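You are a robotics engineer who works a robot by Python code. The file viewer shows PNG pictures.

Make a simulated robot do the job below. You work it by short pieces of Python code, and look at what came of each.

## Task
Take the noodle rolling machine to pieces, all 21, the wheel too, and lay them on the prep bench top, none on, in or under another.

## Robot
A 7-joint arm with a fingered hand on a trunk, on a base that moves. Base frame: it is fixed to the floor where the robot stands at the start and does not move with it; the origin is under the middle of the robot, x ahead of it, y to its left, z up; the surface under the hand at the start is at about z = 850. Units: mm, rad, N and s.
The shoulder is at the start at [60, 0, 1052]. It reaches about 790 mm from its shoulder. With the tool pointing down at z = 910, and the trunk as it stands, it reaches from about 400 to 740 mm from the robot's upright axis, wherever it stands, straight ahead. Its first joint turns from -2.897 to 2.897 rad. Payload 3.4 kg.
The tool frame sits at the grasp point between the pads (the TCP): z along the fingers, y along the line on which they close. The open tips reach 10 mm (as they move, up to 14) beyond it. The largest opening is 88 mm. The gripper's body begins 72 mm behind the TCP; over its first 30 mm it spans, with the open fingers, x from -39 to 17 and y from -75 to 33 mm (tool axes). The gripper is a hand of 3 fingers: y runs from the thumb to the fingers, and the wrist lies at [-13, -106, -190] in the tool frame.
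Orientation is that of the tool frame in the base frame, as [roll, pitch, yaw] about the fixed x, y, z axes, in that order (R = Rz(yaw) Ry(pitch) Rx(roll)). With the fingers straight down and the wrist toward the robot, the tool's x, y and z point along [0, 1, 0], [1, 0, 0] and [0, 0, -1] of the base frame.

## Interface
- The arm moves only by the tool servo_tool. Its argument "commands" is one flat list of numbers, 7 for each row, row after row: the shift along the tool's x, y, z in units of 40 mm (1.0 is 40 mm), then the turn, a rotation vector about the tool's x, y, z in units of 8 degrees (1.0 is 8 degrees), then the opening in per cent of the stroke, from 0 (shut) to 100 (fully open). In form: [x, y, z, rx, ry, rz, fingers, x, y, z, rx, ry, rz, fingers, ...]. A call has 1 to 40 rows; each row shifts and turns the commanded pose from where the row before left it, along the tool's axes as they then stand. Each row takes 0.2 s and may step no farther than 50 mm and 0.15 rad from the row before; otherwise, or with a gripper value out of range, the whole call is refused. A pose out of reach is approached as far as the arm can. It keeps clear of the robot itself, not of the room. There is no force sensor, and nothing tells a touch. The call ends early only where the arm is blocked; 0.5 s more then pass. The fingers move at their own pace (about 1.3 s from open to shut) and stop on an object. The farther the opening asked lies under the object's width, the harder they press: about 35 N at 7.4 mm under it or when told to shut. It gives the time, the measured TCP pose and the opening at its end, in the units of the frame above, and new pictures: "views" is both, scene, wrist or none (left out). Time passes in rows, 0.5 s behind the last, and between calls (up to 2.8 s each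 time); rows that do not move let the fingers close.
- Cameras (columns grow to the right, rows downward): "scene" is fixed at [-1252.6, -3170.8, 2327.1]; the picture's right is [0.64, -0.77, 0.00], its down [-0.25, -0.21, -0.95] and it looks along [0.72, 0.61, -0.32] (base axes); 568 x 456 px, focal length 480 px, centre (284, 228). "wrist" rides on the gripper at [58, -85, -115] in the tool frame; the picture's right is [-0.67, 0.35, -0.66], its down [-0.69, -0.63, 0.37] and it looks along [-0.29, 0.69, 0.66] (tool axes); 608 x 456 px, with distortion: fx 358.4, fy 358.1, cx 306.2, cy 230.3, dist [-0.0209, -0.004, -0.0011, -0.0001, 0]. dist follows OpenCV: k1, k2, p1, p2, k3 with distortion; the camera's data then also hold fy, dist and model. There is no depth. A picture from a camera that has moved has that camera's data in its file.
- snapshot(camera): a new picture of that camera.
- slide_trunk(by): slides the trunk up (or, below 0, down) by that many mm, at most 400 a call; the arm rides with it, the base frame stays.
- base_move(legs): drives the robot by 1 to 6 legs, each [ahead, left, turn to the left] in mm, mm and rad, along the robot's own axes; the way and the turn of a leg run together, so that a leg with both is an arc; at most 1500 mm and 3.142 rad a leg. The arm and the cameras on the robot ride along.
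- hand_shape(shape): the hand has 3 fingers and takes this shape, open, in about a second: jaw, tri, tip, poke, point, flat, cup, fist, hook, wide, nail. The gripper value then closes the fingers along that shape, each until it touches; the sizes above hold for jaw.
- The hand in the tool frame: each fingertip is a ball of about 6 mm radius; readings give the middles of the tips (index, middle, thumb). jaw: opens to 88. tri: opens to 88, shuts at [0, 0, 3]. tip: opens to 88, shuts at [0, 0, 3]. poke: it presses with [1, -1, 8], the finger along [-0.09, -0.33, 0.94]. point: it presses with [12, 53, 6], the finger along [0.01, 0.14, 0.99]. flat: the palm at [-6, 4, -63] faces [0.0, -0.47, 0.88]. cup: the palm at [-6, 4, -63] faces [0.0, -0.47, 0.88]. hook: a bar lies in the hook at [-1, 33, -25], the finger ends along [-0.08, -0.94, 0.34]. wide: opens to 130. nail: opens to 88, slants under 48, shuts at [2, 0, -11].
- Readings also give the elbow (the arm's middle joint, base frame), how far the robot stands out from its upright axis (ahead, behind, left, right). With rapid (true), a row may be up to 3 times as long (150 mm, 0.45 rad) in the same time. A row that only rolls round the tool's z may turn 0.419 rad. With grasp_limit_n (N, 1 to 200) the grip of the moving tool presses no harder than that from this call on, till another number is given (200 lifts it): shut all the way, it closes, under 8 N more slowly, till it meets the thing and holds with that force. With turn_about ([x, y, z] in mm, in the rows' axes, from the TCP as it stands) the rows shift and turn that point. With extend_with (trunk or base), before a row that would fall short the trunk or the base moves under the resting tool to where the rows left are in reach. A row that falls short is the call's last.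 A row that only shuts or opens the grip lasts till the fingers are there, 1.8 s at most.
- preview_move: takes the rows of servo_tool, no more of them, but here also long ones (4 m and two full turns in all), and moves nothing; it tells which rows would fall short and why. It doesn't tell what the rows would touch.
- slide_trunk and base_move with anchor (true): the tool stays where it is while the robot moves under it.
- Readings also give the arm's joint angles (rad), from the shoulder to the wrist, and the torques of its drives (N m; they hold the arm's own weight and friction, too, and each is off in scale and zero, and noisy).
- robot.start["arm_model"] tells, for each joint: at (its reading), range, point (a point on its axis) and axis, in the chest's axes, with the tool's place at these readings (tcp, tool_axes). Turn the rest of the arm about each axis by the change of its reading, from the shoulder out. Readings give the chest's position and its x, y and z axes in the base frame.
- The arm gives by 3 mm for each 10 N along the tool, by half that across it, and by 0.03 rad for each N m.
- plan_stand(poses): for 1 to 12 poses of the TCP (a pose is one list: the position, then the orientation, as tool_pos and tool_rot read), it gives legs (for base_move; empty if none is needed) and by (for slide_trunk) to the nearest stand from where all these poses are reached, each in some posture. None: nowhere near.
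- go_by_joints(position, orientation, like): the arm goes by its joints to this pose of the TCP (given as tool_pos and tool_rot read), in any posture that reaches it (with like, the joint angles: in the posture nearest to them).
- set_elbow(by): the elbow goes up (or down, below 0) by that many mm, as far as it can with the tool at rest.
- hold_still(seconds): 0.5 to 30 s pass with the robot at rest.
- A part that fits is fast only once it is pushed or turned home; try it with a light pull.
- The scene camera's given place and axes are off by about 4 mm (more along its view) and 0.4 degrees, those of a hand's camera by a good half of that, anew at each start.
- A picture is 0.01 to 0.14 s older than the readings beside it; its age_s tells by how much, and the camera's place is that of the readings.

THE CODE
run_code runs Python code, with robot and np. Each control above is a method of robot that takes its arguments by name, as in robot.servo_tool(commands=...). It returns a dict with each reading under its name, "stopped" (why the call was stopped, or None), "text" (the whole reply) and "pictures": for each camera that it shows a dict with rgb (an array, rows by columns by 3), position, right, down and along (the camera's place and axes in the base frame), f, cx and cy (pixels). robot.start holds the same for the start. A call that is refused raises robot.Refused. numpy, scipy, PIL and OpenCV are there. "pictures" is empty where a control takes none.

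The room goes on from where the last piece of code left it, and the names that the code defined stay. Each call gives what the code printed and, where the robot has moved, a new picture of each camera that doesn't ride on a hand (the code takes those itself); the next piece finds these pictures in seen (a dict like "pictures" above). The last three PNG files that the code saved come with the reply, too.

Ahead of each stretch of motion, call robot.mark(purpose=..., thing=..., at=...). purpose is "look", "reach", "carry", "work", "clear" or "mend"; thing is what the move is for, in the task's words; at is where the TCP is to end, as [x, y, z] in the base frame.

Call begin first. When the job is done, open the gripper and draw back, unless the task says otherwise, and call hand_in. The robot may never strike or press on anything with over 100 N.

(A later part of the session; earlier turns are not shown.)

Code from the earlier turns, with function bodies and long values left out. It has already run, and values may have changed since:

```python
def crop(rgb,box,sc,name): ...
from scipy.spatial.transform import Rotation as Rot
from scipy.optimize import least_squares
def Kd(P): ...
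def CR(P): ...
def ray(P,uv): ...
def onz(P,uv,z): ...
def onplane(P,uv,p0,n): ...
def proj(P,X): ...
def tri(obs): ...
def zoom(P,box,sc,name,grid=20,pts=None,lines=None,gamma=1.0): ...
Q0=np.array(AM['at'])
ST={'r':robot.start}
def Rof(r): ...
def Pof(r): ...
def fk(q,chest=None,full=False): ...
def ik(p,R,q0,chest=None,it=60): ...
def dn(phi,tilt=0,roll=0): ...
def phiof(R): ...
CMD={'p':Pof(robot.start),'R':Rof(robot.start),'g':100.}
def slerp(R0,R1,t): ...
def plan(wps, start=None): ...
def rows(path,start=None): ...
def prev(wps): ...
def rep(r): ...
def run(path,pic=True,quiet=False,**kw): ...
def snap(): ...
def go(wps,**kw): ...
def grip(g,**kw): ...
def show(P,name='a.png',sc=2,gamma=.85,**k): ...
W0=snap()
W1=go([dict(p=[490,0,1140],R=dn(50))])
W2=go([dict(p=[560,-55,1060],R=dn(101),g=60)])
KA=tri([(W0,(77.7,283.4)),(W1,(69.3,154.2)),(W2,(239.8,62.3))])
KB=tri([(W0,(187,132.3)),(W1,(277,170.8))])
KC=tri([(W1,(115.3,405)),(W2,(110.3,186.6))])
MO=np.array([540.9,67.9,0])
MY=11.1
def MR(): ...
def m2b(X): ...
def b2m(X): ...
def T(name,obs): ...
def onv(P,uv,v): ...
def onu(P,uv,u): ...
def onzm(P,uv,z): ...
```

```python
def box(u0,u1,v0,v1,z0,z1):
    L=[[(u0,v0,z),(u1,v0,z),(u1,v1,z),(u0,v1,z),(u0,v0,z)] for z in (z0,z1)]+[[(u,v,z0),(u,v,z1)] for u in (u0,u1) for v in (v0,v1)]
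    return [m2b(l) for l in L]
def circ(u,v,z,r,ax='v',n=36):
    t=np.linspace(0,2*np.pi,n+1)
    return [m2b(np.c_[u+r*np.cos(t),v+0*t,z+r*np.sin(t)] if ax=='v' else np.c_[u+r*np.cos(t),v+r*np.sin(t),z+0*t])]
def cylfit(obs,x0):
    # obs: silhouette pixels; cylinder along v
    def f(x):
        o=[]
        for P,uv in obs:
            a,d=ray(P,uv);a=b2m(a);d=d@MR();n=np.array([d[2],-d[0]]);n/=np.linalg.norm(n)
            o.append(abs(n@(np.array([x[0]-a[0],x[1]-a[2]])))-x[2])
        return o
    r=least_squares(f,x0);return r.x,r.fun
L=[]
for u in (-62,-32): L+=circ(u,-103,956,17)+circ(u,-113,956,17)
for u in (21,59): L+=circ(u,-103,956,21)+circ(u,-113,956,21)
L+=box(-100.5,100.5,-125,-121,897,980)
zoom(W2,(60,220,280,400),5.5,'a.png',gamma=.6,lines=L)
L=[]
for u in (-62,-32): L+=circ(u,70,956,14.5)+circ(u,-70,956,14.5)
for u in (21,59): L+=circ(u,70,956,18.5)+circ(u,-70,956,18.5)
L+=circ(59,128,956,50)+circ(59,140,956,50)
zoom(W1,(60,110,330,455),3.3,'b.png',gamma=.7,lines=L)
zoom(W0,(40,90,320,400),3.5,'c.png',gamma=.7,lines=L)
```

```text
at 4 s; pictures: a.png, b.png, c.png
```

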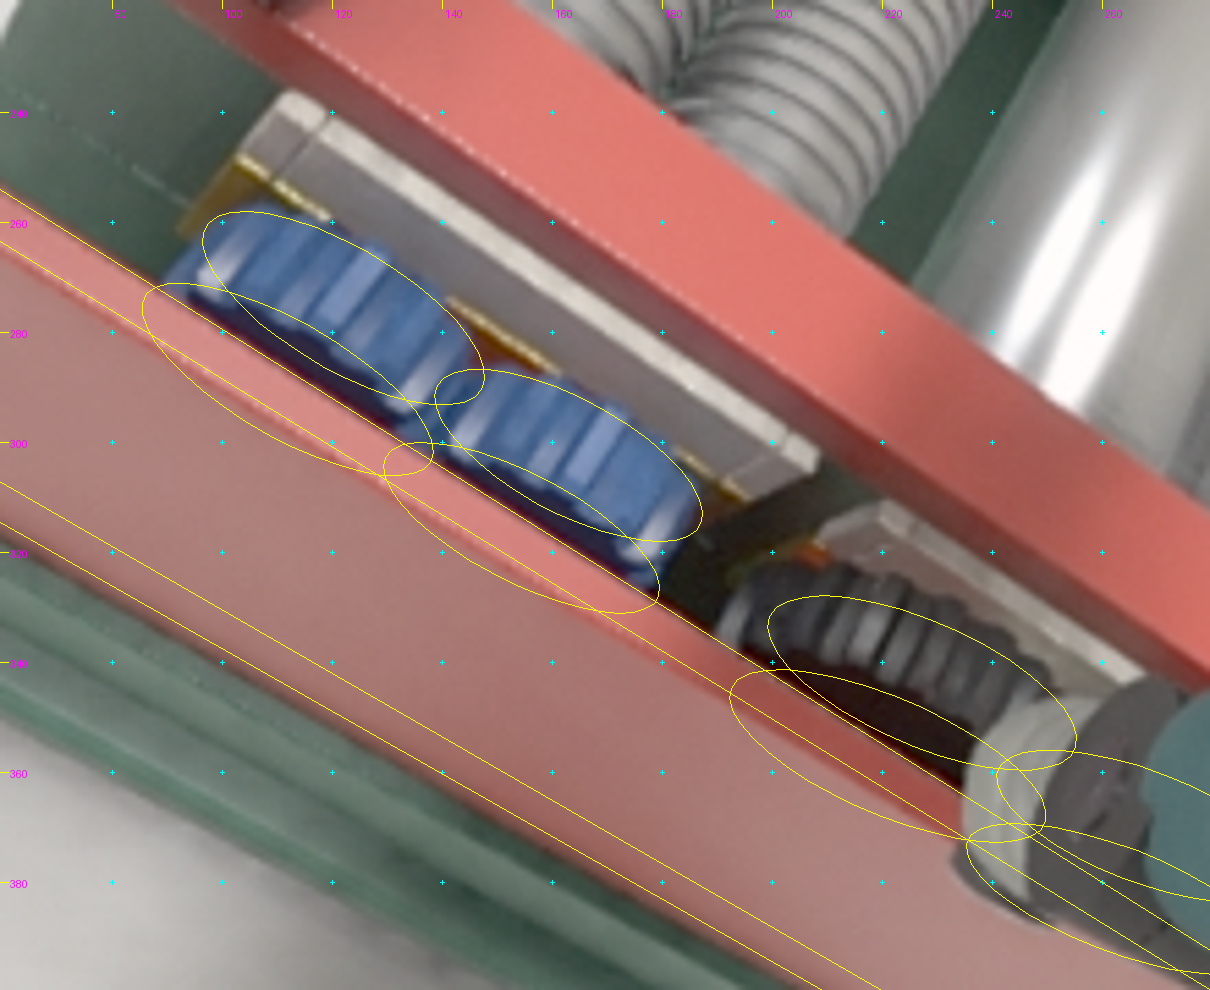

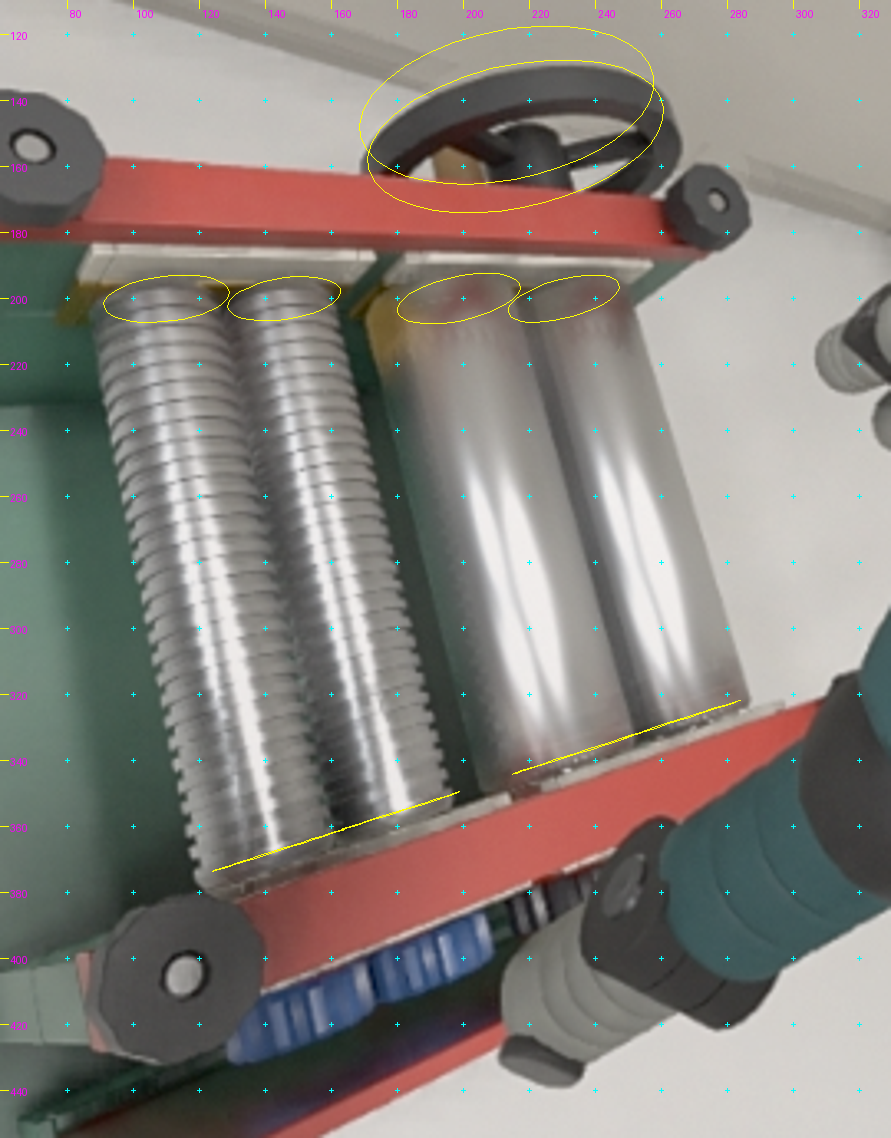

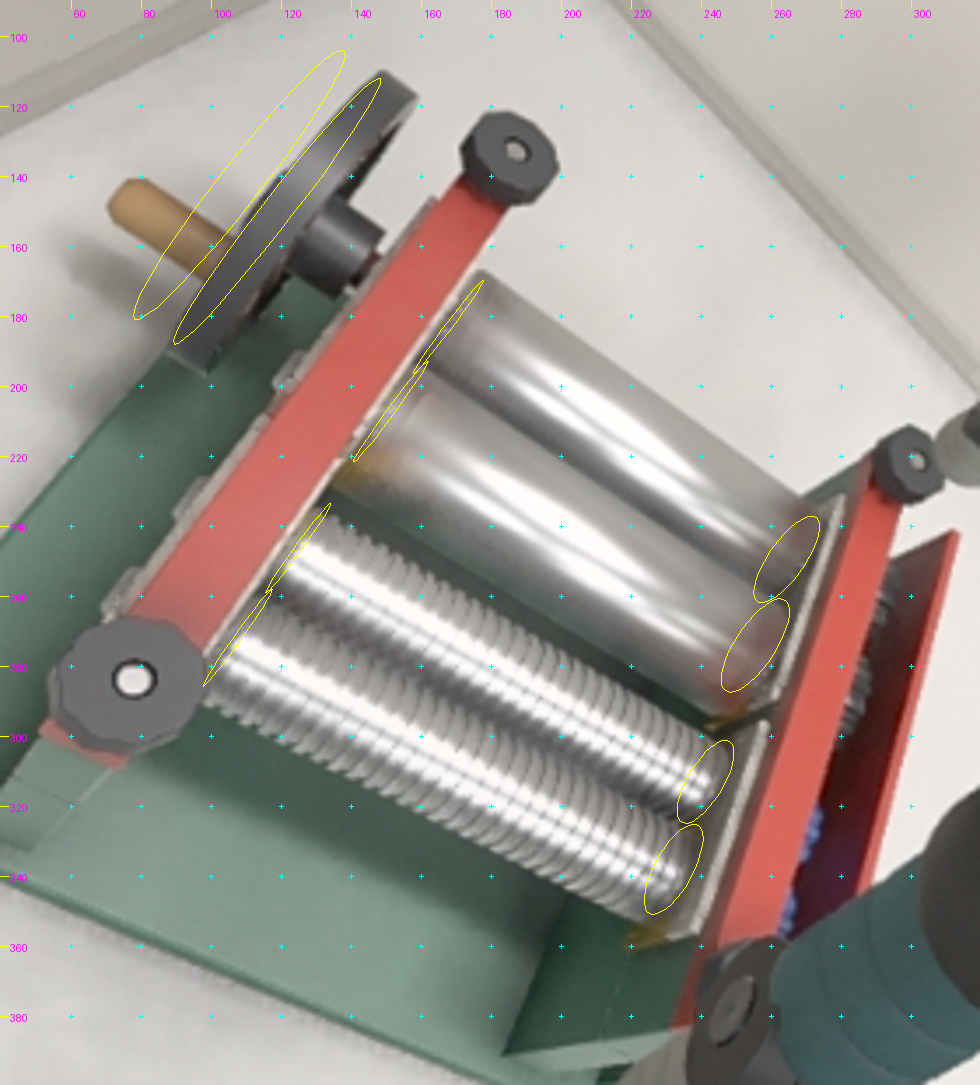

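```python
print('r1',cylfit([(W1,(89,212)),(W1,(118,372)),(W0,(98,290)),(W0,(222,354)),(W2,(144,212)),(W2,(212,128))],[-63,951,16]))
print('r4',cylfit([(W1,(253,205)),(W1,(286,322)),(W0,(178,167)),(W0,(268,231)),(W2,(316,325)),(W2,(329,275))],[61,951,22]))
print('r3',cylfit([(W1,(171,210)),(W1,(205,346)),(W0,(135,230)),(W0,(242,293)),(W2,(272,185)),(W2,(227,275))],[17,951,22]))
print('handle tip',onzm(W0,(74.5,145),915),onzm(W0,(74.5,145),935),onv(W1,(198,160),140),onv(W1,(198,160),160))
def margin(p,R,cz,seeds=None):
    best=None
    for q0 in seeds or [Q0,np.array([0.243,0.145,0.003,1.454,0.595,1.278,-1.211]),np.array([-.2,0.145,0.003,1.454,-0.595,1.278,1.211]),np.array([0.8,0.6,0.9,1.2,0,1.278,-1.211]),np.array([-.8,0.6,-.9,1.2,0,1.278,1.211])]:
        q,e=ik(np.array(p,float),R,q0,chest=[0,0,cz],it=40)
        if best is None or e<best[1]: best=(q,e)
        if e<.5: break
    return best
NUT={'A':m2b([-98,85.5,995]),'B':m2b([98,85.5,995]),'C':m2b([-98,-85.5,995]),'D':m2b([98,-85.5,995])}
for cz in (1052,1115):
  for k,p in NUT.items():
    ok=[ph for ph in range(-180,181,10) if margin(p,dn(ph),cz)[1]<.5]
    print(cz,k,p,ok)
```

```text
r1 (array([ 66.8, 970.8, 145.3]), array([-0.2,  0.7, -0.8,  0.5, -1.6,  1.4]))
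r4 (array([ 97.1, 943.6,   0.7]), array([ 0.1,  0. , -0.3, -0.4,  0.3,  0.3]))
r3 (array([ 760.9, 1248. ,  818.3]), array([ 1. , -0.1,  0.5, -1.2,  1.2, -1.5]))
handle tip [ 60.  167.9 915. ] [ 46.6 164.1 935. ] [ 57.1 140.  918.3] [ 78.7 160.  885.8]
1052 A [428.3 132.9 995. ] [-180, -170, -160, -150, -140, -130, -120, -110, -100, -90, -80, -70, -60, -50, -40, -30, -20, -10, 0, 10, 20, 30, 40, 50, 60, 70, 80, 90, 100, 110, 120, 130, 140, 150, 160, 170, 180]
1052 B [620.6 170.7 995. ] [-60, -50, -40, -30, -20, -10, 0, 10, 20, 30, 40, 50, 60, 70, 80]
1052 C [461.2 -34.9 995. ] [-180, -170, -160, -150, -140, -130, -120, -110, -100, -90, -80, -70, -60, -50, -40, -30, -20, -10, 0, 10, 20, 30, 40, 50, 60, 70, 80, 90, 100, 110, 120, 130, 140, 150, 160, 170, 180]
1052 D [653.5   2.9 995. ] [-70, -60, -50, -40, -30, -20, -10, 0, 10, 20, 30, 40, 50, 60]
1115 A [428.3 132.9 995. ] [-180, -170, -160, -150, -140, -130, -120, -110, -100, -90, -80, -70, -60, -50, -40, -30, -20, -10, 0, 10, 20, 30, 40, 50, 60, 70, 80, 90, 100, 110, 120, 130, 140, 150, 160, 170, 180]
1115 B [620.6 170.7 995. ] [-60, -50, -40, -30, -20, -10, 0, 10, 20, 30, 40, 50, 60, 70, 80]
1115 C [461.2 -34.9 995. ] [-180, -170, -160, -150, -140, -130, -120, -110, -100, -90, -80, -70, -60, -50, -40, -30, -20, -10, 0, 10, 20, 30, 40, 50, 60, 70, 80, 90, 100, 110, 120, 130, 140, 150, 160, 170, 180]
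1115 D [653.5   2.9 995. ] [-70, -60, -50, -40, -30, -20, -10, 0, 10, 20, 30, 40, 50, 60]
at 4 s; pictures: none, as the robot has not moved
```

```python
print(robot.preview_move(commands=[0,0,1,0,0,0,60]))
r=ST['r'];print(Pof(r)+np.array(r['fingertips'])@Rof(r).T+[0,0,-40])
CMD.update(p=Pof(r),R=dn(phiof(Rof(r))))
print(prev([dict(p=m2b([-14,-125,1005]),R=dn(101.1),g=18),dict(p=m2b([-14,-125,974]))]))
print(prev([dict(p=m2b([-14,-125,1005]),R=dn(101.1),g=18),dict(p=m2b([-14,-125,1035]))]))
```

```text
{'stopped': None, 'text': 'every row is in reach\nfingertips at the last pose, as now bent (base frame): [[543.0, -19.0, 1026.0], [557.0, -18.0, 1026.0], [554.0, -83.0, 1027.0]]', 'every row is in reach': '', 'fingertips at the last pose, as now bent (base frame)': [[543.0, -19.0, 1026.0], [557.0, -18.0, 1026.0], [554.0, -83.0, 1027.0]], 'pictures': {}}
[[ 544.2  -18.3 1025.1]
 [ 558.2  -17.7 1024.2]
 [ 555.2  -83.  1026.2]]
every row is in reach
fingertips at the last pose, as now bent (base frame): [[540.0, -27.0, 972.0], [553.0, -25.0, 972.0], [557.0, -90.0, 973.0]]
every row is in reach
fingertips at the last pose, as now bent (base frame): [[540.0, -27.0, 1033.0], [553.0, -25.0, 1033.0], [557.0, -90.0, 1034.0]]
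at 4 s; pictures: scene
```

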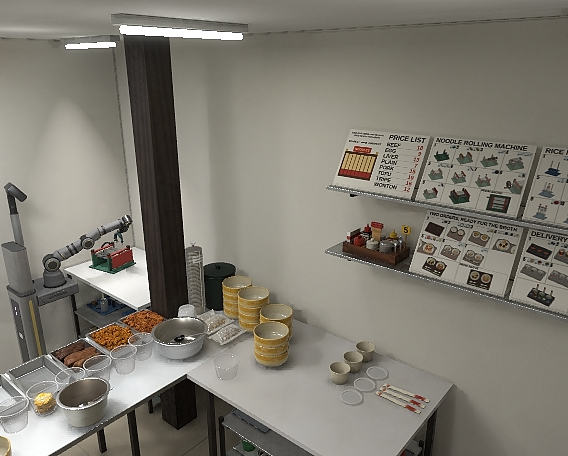

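```python
def run(path,pic=True,quiet=False,**kw):
    for i in range(0,len(path),40):
        pa=path[i:i+40]
        r=robot.servo_tool(commands=rows(pa),**kw);ST['r']=r
        CMD.update(p=pa[-1][0],R=pa[-1][1],g=pa[-1][2])
        if r['stopped'] or 'out of reach' in r['text']:
            rep(r);print(r['text']);CMD.update(p=Pof(r),R=Rof(r));raise RuntimeError('stopped')
    if not quiet: rep(r)
    if pic: return snap()
def tipsb(r=None):
    r=r or ST['r'];return Pof(r)+np.array(r['fingertips'])@Rof(r).T
CMD['R']=Rof(ST['r'])
robot.mark(purpose='reach',thing='gear guard',at=list(m2b([-14,-125,974])))
W3=go([dict(p=m2b([-14,-125,996]),R=dn(101.1),g=18,v=20)])
print(b2m(tipsb()),ST['r']['fingertips'])
zoom(W3,(0,100,420,456),3,'a.png',gamma=.7,pts=tipsb(),lines=box(-100.5,100.5,-125,-121,897,980))
```

```text
t 5.4 p [550.5, -57.6, 996.6] phi 100.8 err [-0.7 -0.1  0.6] rerr [ 0.2 -0.  -0.3] w 22.4 q [0.424, 1.0, 0.368, 0.648, 0.298, 1.77, -1.918] trq [0.02, -11.88, 0.46, -4.39, 0.47, 0.12, -0.03] chest z 1050.9 
[[ -18.6 -114.3  994.9]
 [  -5.9 -109.   994.2]
 [ -15.2 -135.   996.5]] [[3.9, 10.7, 1.7], [-8.8, 16.0, 2.5], [0.4, -10.0, 0.1]]
at 5 s; pictures: scene, a.png
```

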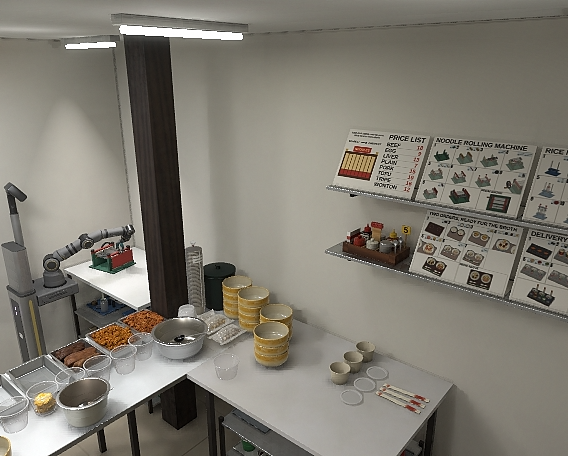

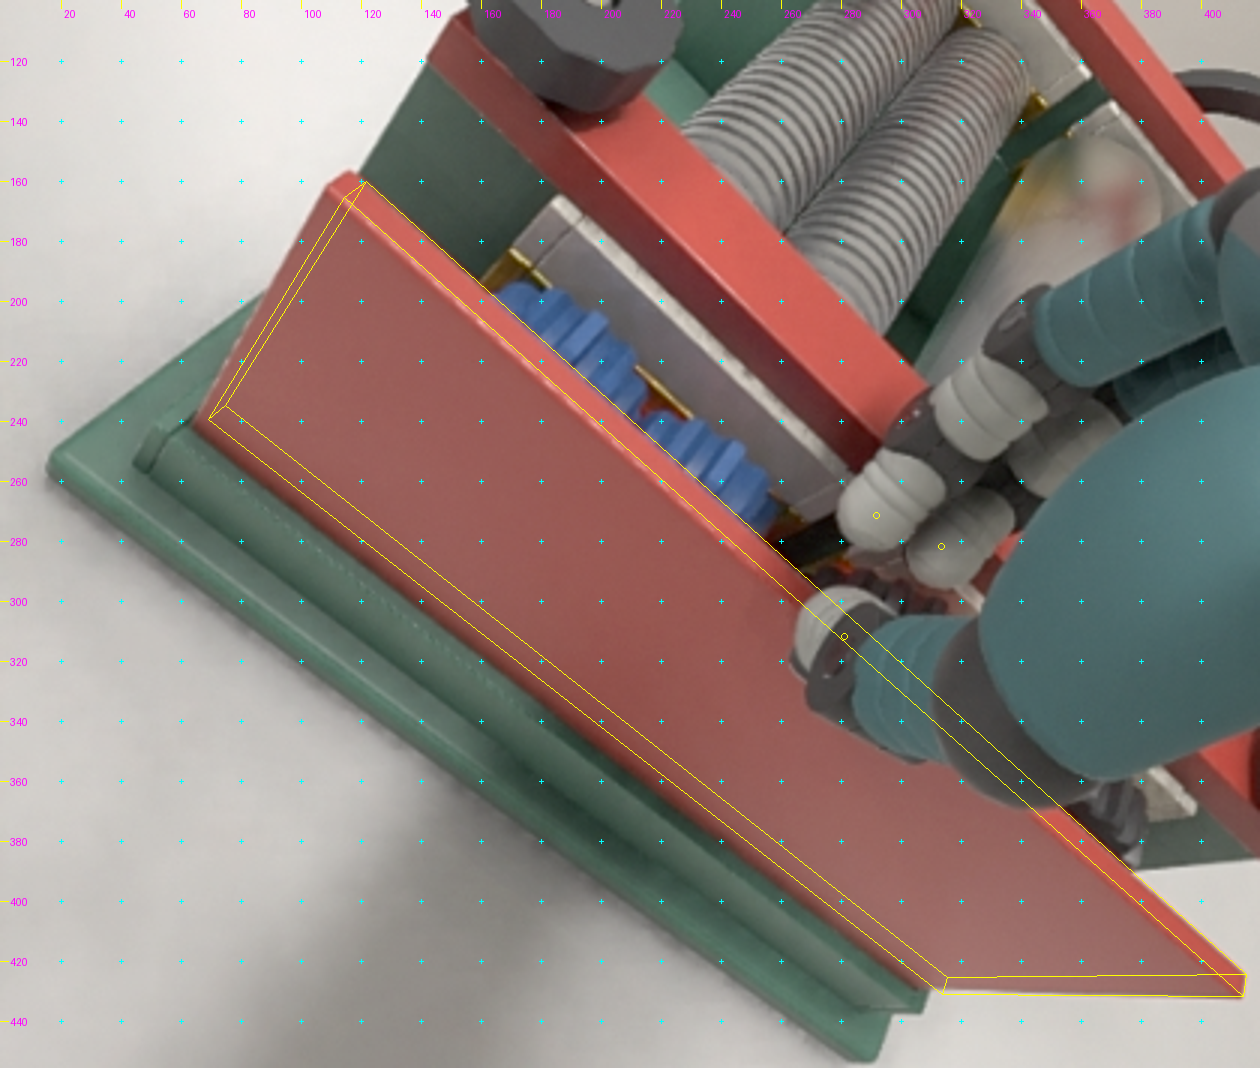

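```python
def still(t=.5):
    r=robot.hold_still(seconds=t);ST['r']=r;rep(r);print(r['fingertips']);return snap()
W3b=still()
T('g out near',[(W2,(42.2,252.8)),(W3,(108,161))])
T('g in near',[(W2,(48.2,247)),(W3,(116,156.5))])
T('g out far',[(W2,(322.5,425.5)),(W3,(414.5,432))])
T('foot near',[(W2,(23.5,294)),(W3,(63.5,240))])
T('foot far',[(W2,(250,423)),(W3,(309,429))])
T('UR1 top outer near',[(W2,(110.5,236.5)),(W3,(184.5,165.5))])
T('UR1 bot outer near',[(W2,(102,248)),(W3,(170,182))])
T('bar top outer near',[(W2,(74,196)),(W3,(150,105))])
T('bar bot outer near',[(W2,(70,205)),(W3,(141.5,120))])
print(b2m(tipsb()), fk(ST['r']['joint angles'])[0])
zoom(W3b,(200,180,400,380),5,'a.png',gamma=.7,pts=tipsb())
```

```text
t 6.0 p [550.6, -57.7, 996.8] phi 100.8 err [-0.6 -0.2  0.8] rerr [ 0.2 -0.1 -0.3] w 16.0 q [0.424, 0.998, 0.368, 0.648, 0.298, 1.77, -1.916] trq [-0.07, -12.15, 0.66, -4.59, 0.43, 0.2, 0.01] chest z 1050.8 
[[5.4, 8.5, 0.5], [-9.0, 12.0, 2.1], [-0.1, -5.6, -0.6]]
g out near [-101.6 -126.   981.4] [3.1, 3.8]
g in near [-101.5 -121.8  981.1] [2.7, 3.3]
g out far [ 103.5 -124.   978.3] [0.3, 0.3]
foot near [-101.9 -123.4  888.7] [2.4, 2.7]
foot far [  97.5 -124.7  894.8] [0.4, 0.5]
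UR1 top outer near [-82.9 -94.1 972.9] [1.8, 2.1]
UR1 bot outer near [-82.5 -96.8 959.3] [1.9, 2.2]
bar top outer near [-110.1  -93.   984.9] [2.3, 2.8]
bar bot outer near [-109.7  -93.2  974.1] [2.2, 2.6]
[[ -20.  -116.6  996.3]
 [  -5.6 -113.2  994.8]
 [ -14.6 -130.7  997.4]] [552.  -58.5 995.2]
at 6 s; pictures: scene, a.png
```

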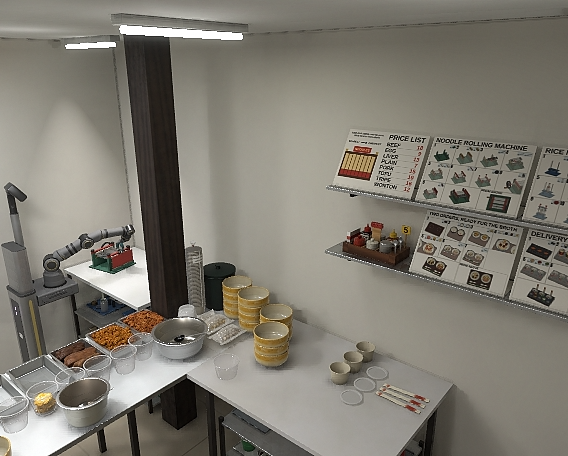

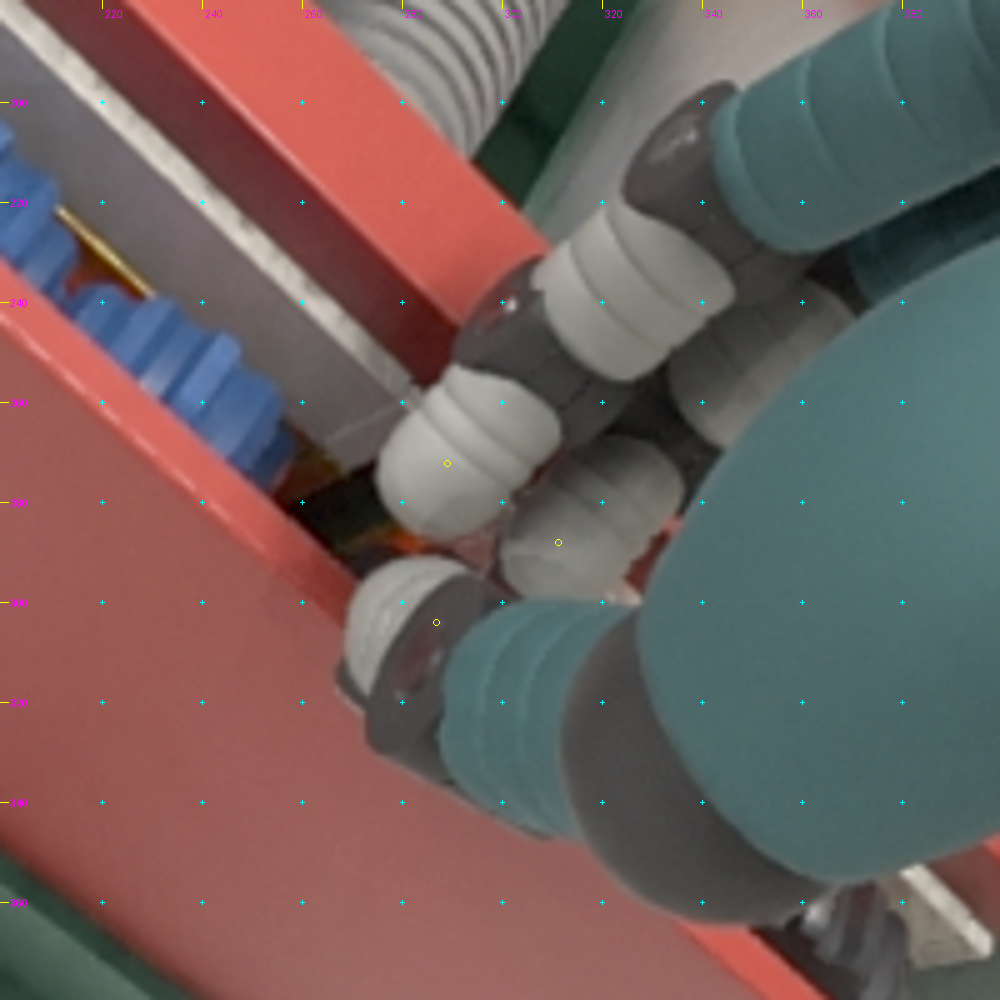

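```python
W4=go([dict(p=m2b([-14,-125,991]),g=29,v=3)])
print(b2m(tipsb()),ST['r']['fingertips'])
W4=still()
zoom(W4,(200,180,400,380),5,'a.png',gamma=.7,pts=tipsb())
```

```text
t 6.9 p [551.4, -57.8, 991.6] phi 100.8 err [ 0.2 -0.3  0.6] rerr [ 0.2 -0.1 -0.3] w 24.7 q [0.429, 0.995, 0.367, 0.67, 0.298, 1.752, -1.925] trq [-0.42, -11.59, 0.64, -4.94, 0.44, 0.15, 0.02] chest z 1050.8 
[[ -18.7 -106.2  988.5]
 [  -4.4 -106.7  988.8]
 [ -13.6 -145.   989.8]] [[4.9, 19.1, 3.1], [-9.4, 18.7, 2.9], [-0.4, -19.6, 1.8]]
t 7.4 p [551.4, -57.7, 991.5] phi 100.8 err [ 0.2 -0.2  0.5] rerr [ 0.2 -0.1 -0.3] w 24.8 q [0.429, 0.995, 0.367, 0.67, 0.298, 1.752, -1.925] trq [-0.12, -12.04, 0.58, -4.56, 0.44, 0.17, 0.03] chest z 1050.8 
[[4.9, 19.1, 3.1], [-9.4, 18.7, 2.9], [-0.4, -19.6, 1.8]]
at 7 s; pictures: scene, a.png
```

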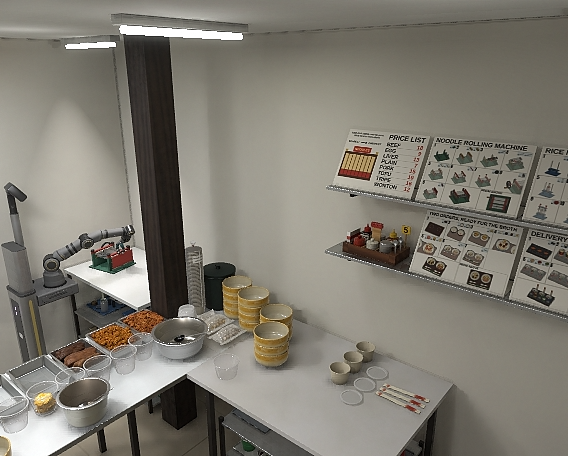

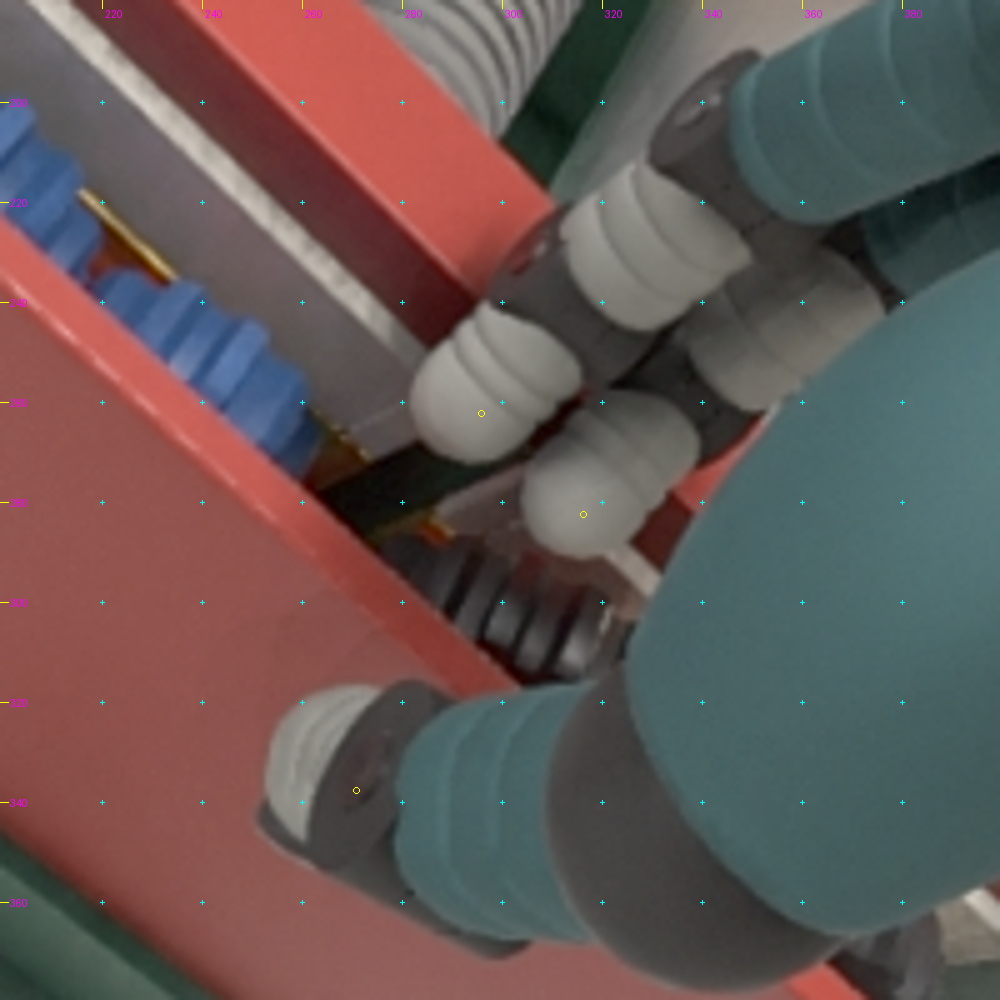

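```python
go([dict(p=m2b([-14,-131,986]),v=8,b=2),dict(p=m2b([-14,-131,974]),v=6)],pic=False)
print(b2m(tipsb()))
go([dict(p=m2b([-14,-124,974]),g=6,v=2.5)],pic=False,quiet=True)
W5=grip(0)
print(b2m(tipsb()),ST['r']['fingertips'])
zoom(W5,(0,100,440,456),2.8,'a.png',gamma=.7,pts=tipsb())
```

```text
t 8.4 p [552.4, -65.3, 975.5] phi 100.7 err [ 0.  -2.   1.5] rerr [ 0.4 -0.2 -0.4] w 24.6 q [0.443, 1.014, 0.363, 0.689, 0.293, 1.728, -1.955] trq [-0.95, -11.02, 1.2, -3.19, 0.55, 0.17, -0.04] chest z 1050.9 
[[ -19.1 -113.8  972.5]
 [  -4.7 -115.6  973.1]
 [ -14.1 -152.5  973.6]]
t 10.4 p [550.2, -57.6, 975.8] phi 100.9 err [-0.8 -1.1  1.8] rerr [ 0.4 -0.2 -0.2] w 7.1 q [0.442, 0.99, 0.368, 0.735, 0.298, 1.703, -1.953] trq [-1.28, -10.44, 0.8, -4.08, 0.31, -0.22, 0.03] chest z 1050.9 
[[ -21.1 -117.9  973.6]
 [  -4.4 -118.4  973.1]
 [ -16.5 -128.7  976.3]] [[6.1, 7.0, 2.2], [-10.6, 6.6, 2.8], [1.5, -3.8, -0.5]]
at 10 s; pictures: scene, a.png
```

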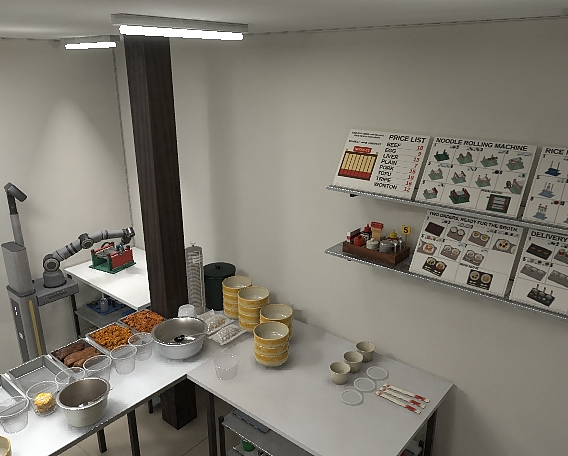

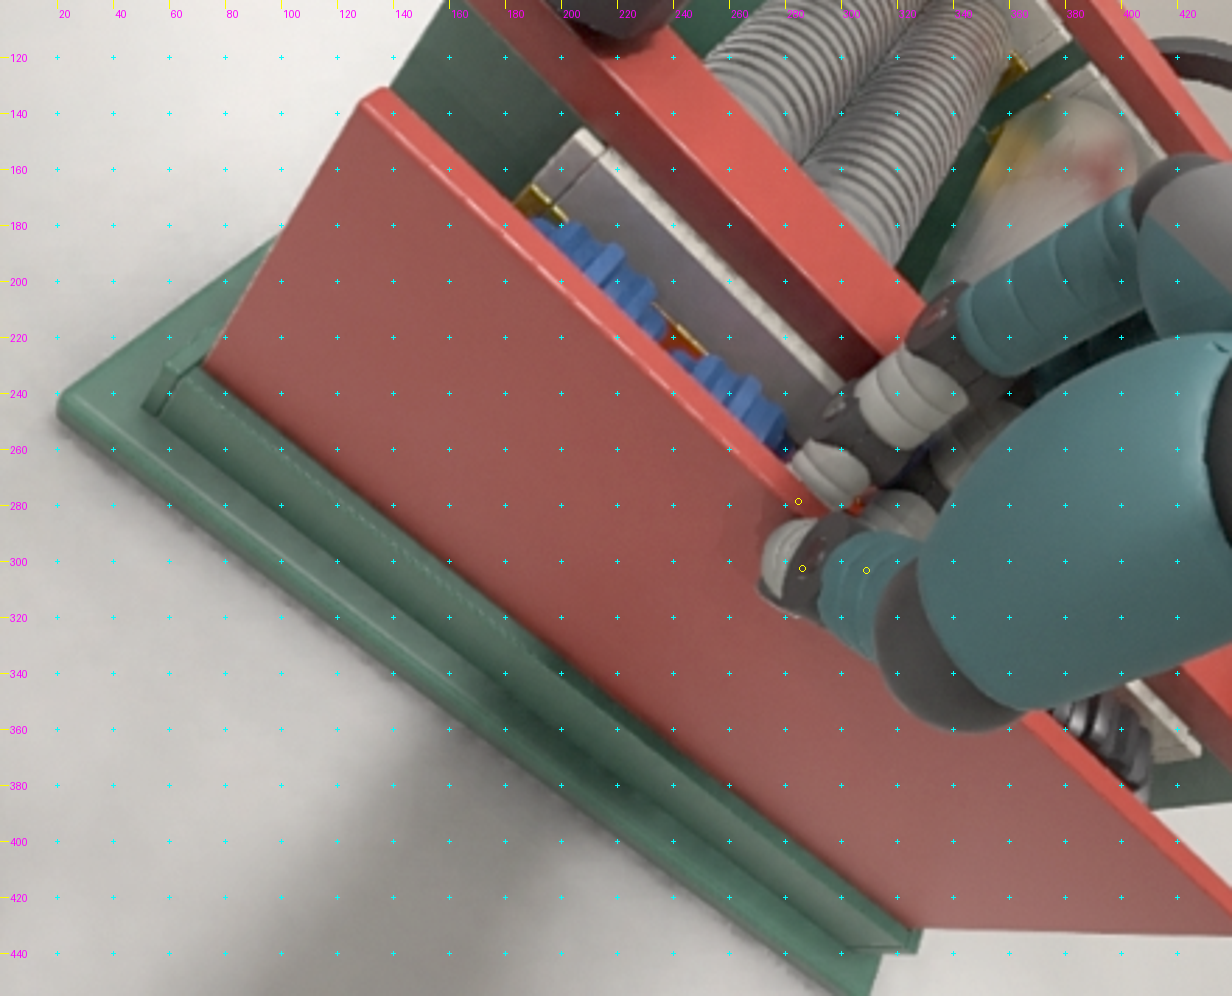

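```python
robot.mark(purpose='work',thing='gear guard: draw it out of its slot',at=list(m2b([-14,-124,1025])))
W6=go([dict(p=m2b([-14,-123.5,994]),v=5)])
print(b2m(tipsb()),ST['r']['fingertips'])
zoom(W6,(0,100,440,456),2.8,'a.png',gamma=.7,pts=tipsb())
```

```text
t 12.2 p [550.1, -56.5, 993.6] phi 100.7 err [-0.8 -0.5 -0.4] rerr [ 0.3 -0.1 -0.4] w 6.9 q [0.431, 0.988, 0.372, 0.675, 0.3, 1.754, -1.922] trq [0.56, -13.0, 0.61, -4.7, 0.37, 0.27, 0.04] chest z 1050.8 
[[ -21.  -116.8  991.4]
 [  -7.9 -116.6  991.8]
 [ -16.4 -127.6  994.1]] [[6.1, 7.0, 2.2], [-7.0, 7.3, 1.9], [1.5, -3.8, -0.5]]
at 12 s; pictures: scene, a.png
```

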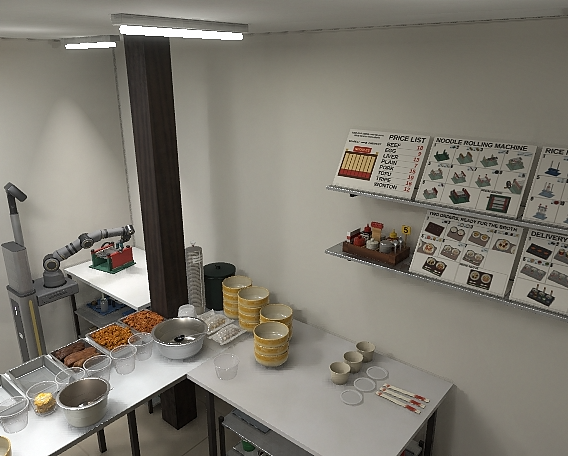

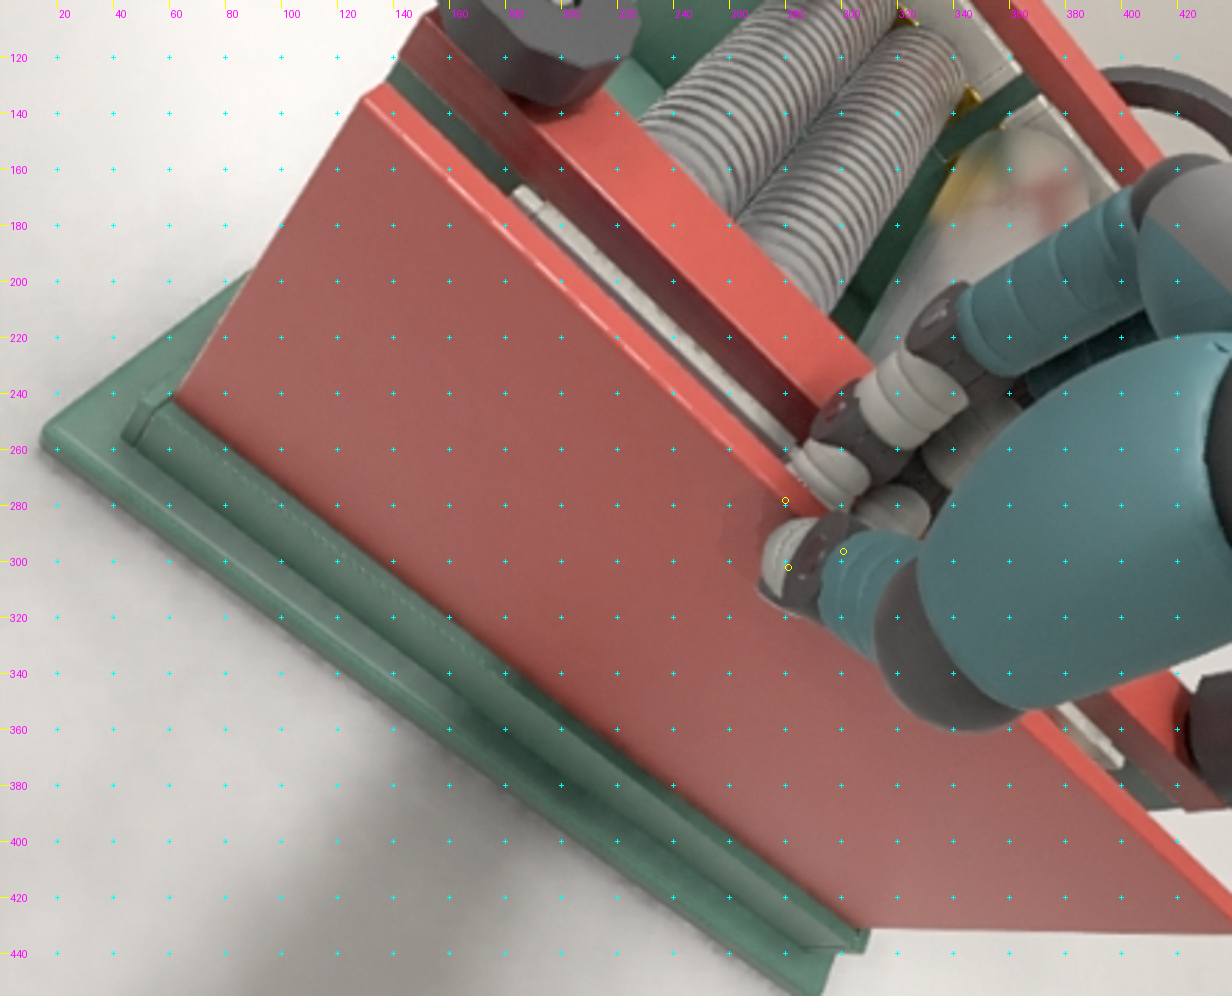

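```python
W7=go([dict(p=m2b([-14,-123.5,1026]),v=8)])
print(b2m(tipsb()),ST['r']['fingertips'])
zoom(W7,(0,100,460,456),2.7,'a.png',gamma=.7,pts=tipsb())
```

```text
t 13.4 p [551.3, -56.3, 1025.3] phi 100.7 err [ 0.4 -0.3 -0.7] rerr [ 0.2 -0.1 -0.4] w 6.8 q [0.401, 1.016, 0.375, 0.517, 0.302, 1.866, -1.864] trq [-0.36, -12.39, 0.9, -5.05, 0.59, 0.26, 0.05] chest z 1050.8 
[[ -19.8 -116.8 1023.1]
 [  -6.6 -116.6 1023.3]
 [ -15.  -127.  1026. ]] [[6.1, 7.0, 2.2], [-7.1, 7.3, 2.0], [1.3, -3.1, -0.7]]
at 13 s; pictures: scene, a.png
```

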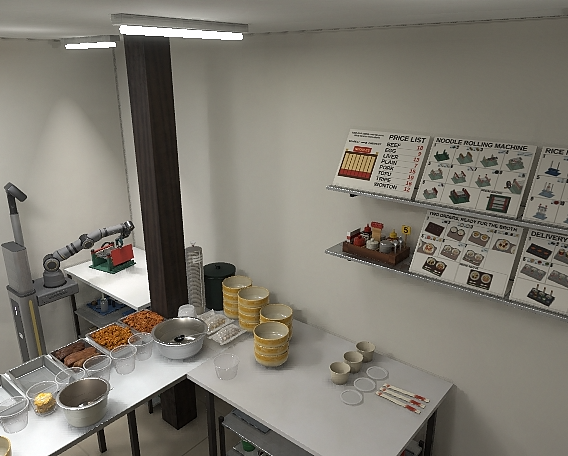

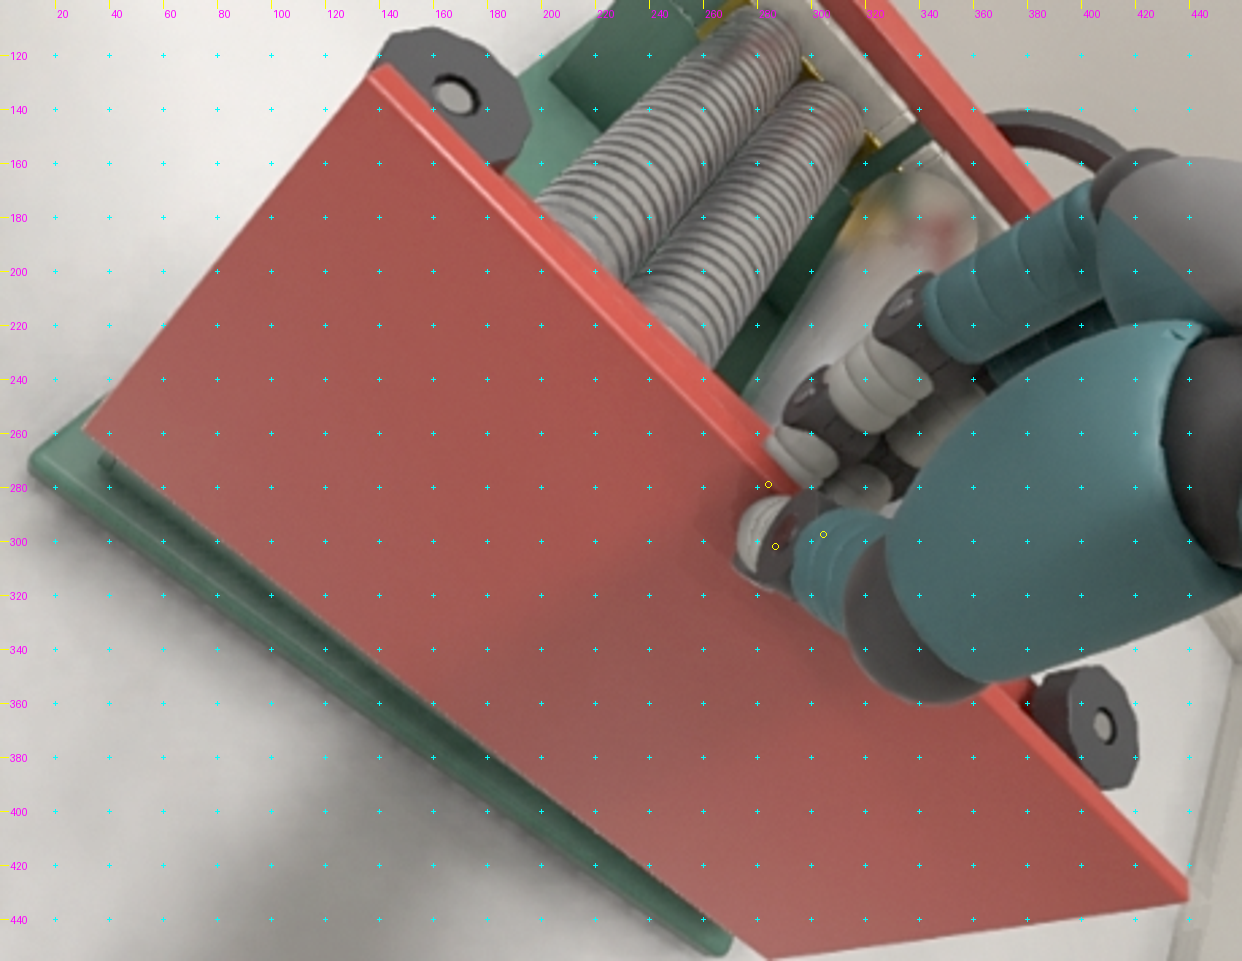

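```python
def fitpose(P,model,uv,x0,prior=None):
    # model(x)-> points in object frame; x=[t(3),rotvec(3),extra]; pose in the tool frame
    def f(x):
        X=model(x)@Rot.from_rotvec(x[3:6]).as_matrix().T+x[:3]
        e=(proj(P,X@P['tR'].T+P['tp'])-np.array(uv)).ravel()
        return e if prior is None else np.r_[e,prior(x)]
    r=least_squares(f,x0);x=r.x
    return x,model(x)@Rot.from_rotvec(x[3:6]).as_matrix().T+x[:3],r.fun
x,Xg,e=fitpose(W7,lambda x:np.array([[101.5,0,0],[101.5,0,x[6]],[-101.5,0,0],[-101.5,0,x[6]]]),[(135.5,127),(30,258),(440,434),(285,455)],[-14,-2,-5,0,0,0,115])
print(x,np.degrees(x[3:6]),Xg,e)
print(b2m(Xg@W7['tR'].T+W7['tp']))
```

```text
[-13.2   1.1  -5.    0.2   0.    0.  116.7] [9.2 2.7 0. ] [[  88.2    1.5   -9.7]
 [  93.7  -17.2  105.3]
 [-114.6    0.7   -0.2]
 [-109.1  -18.   114.8]] [-0.   0.2 -0.  -0.2  0.2 -0.1 -0.1  0.1]
[[-101.9 -121.9 1034.8]
 [-107.2 -140.2  919.7]
 [ 100.9 -123.9 1025.9]
 [  95.6 -142.2  910.8]]
at 13 s; pictures: none, as the robot has not moved
```

```python
Bt=(Xg[1]+Xg[3])/2
def gp(B,phi,tilt,**k):
    R=dn(phi,tilt,-2.7);return dict(p=np.array(B)-R@Bt,R=R,**k)
def simq(path):
    q=np.array(ST['r']['joint angles']);o=[]
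    for p,R,g in path:
        q,e=ik(p,R,q,it=15);o.append(np.r_[q,e])
    return np.array(o)
wps=[gp([545,-150,912],103,6,v=22,b=40,w=.07),gp([540,-310,880],112,32,v=28,b=60,w=.07),gp([620,-535,868],122,60,v=25,w=.07)]
print([w['p'] for w in wps]);print(prev(wps));pa=plan(wps);print(len(pa))
with np.printoptions(precision=2): print(simq(pa)[::3])
```

```text
[array([ 525.9, -124.7, 1019.1]), array([ 500.7, -247.2,  963.6]), array([ 554.1, -453.9,  907.6])]
every row is in reach
fingertips at the last pose, as now bent (base frame): [[547.0, -456.0, 901.0], [557.0, -449.0, 901.0], [552.0, -456.0, 912.0]]
19
[[ 0.44  0.96  0.36  0.61  0.28  1.84 -1.93  0.01]
 [ 0.55  0.84  0.32  0.81  0.19  1.74 -2.13  0.  ]
 [ 0.59  0.75  0.27  0.99  0.07  1.57 -2.29  0.  ]
 [ 0.62  0.72  0.22  1.11 -0.05  1.37 -2.42  0.  ]
 [ 0.65  0.8   0.17  1.06 -0.14  1.2  -2.54  0.  ]
 [ 0.69  0.94  0.14  0.9  -0.2   1.07 -2.65  0.01]
 [ 0.72  1.16  0.12  0.61 -0.24  0.98 -2.77  0.01]]
at 13 s; pictures: scene
```

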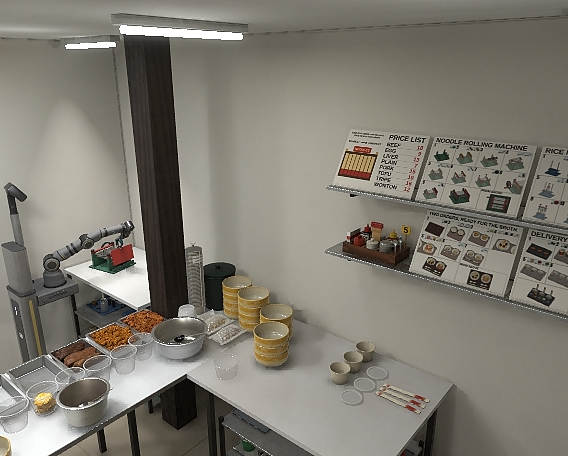

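```python
robot.mark(purpose='carry',thing='gear guard',at=[558,-452,868])
wps[-1]=gp([630,-543,866],122,60,v=25,w=.07)
W8=go(wps)
print(tipsb(),ST['r']['fingertips'])
show(W8,lines=[(Xg@W8['tR'].T+W8['tp'])[[0,1,3,2,0]]])
```

```text
t 18.6 p [559.7, -459.7, 908.1] phi 121.4 err [-4.4  2.2  2.5] rerr [ 0.3  0.  -0.4] w 6.4 q [0.724, 1.365, 0.283, 0.265, -0.391, 1.14, -2.78] trq [0.09, -14.94, -0.02, -5.48, -0.19, -0.51, 0.0] chest z 1055.3 
time_s: 18.6
tool_pos: [559.7, -459.7, 908.1]
tool_rot: [-2.098, 0.026, -2.549]
width: 6.4
shape: jaw
fingertips: [[5.6, 8.2, 2.0], [-9.1, 7.4, 1.4], [1.9, -2.7, -0.2]]
joint angles: [0.724, 1.365, 0.283, 0.265, -0.391, 1.14, -2.78]
joint torques: [0.09, -14.94, -0.02, -5.48, -0.19, -0.51, 0.0]
elbow: [259.1, -166.5, 1077.3]
out of reach, approached as far as the arm can: row 19 (row 19: the arm is stretched; short by 4.0 mm and 0.0 rad)
joints allow a turn about the tool's z of: [2.269, 0.0]
trunk travel left (down, up): [-525.0, 65.0]
robot x, y, heading: [-0.7, 0.4, 0.001]
stands out: [576.0, 245.0, 237.0, 473.0]
chest position: [0.1, 0.4, 1055.3]
chest axes: [[1.0, 0.0, -0.0001], [0.0, 1.0, 0.0003], [0.0001, -0.0003, 1.0]]
Traceback (most recent call last):
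  File "code19", line 4, in <module>
    W8=go(wps)
  File "code4", line 5, in go
    def go(wps,**kw): return run(plan(wps),**kw)
                             ~~~^^^^^^^^^^^^^^^^
  File "code11", line 8, in run
    rep(r);print(r['text']);CMD.update(p=Pof(r),R=Rof(r));raise RuntimeError('stopped')
                                                          ^^^^^^^^^^^^^^^^^^^^^^^^^^^^^
RuntimeError: stopped
at 19 s; pictures: scene
```

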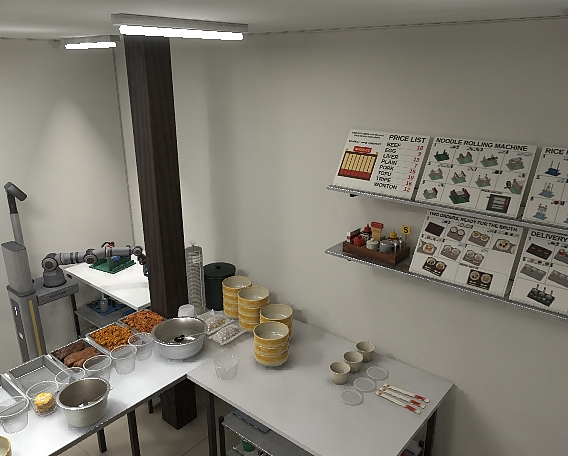

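```python
W8=snap()
print(tipsb(),ST['r']['fingertips'])
show(W8,lines=[(Xg@W8['tR'].T+W8['tp'])[[0,1,3,2,0]]])
```

```text
[[ 553.9 -460.7  899.9]
 [ 566.  -452.4  901.2]
 [ 558.7 -461.8  910.5]] [[5.6, 8.2, 2.0], [-9.1, 7.4, 1.4], [1.9, -2.7, -0.2]]
at 19 s; pictures: a.png
```

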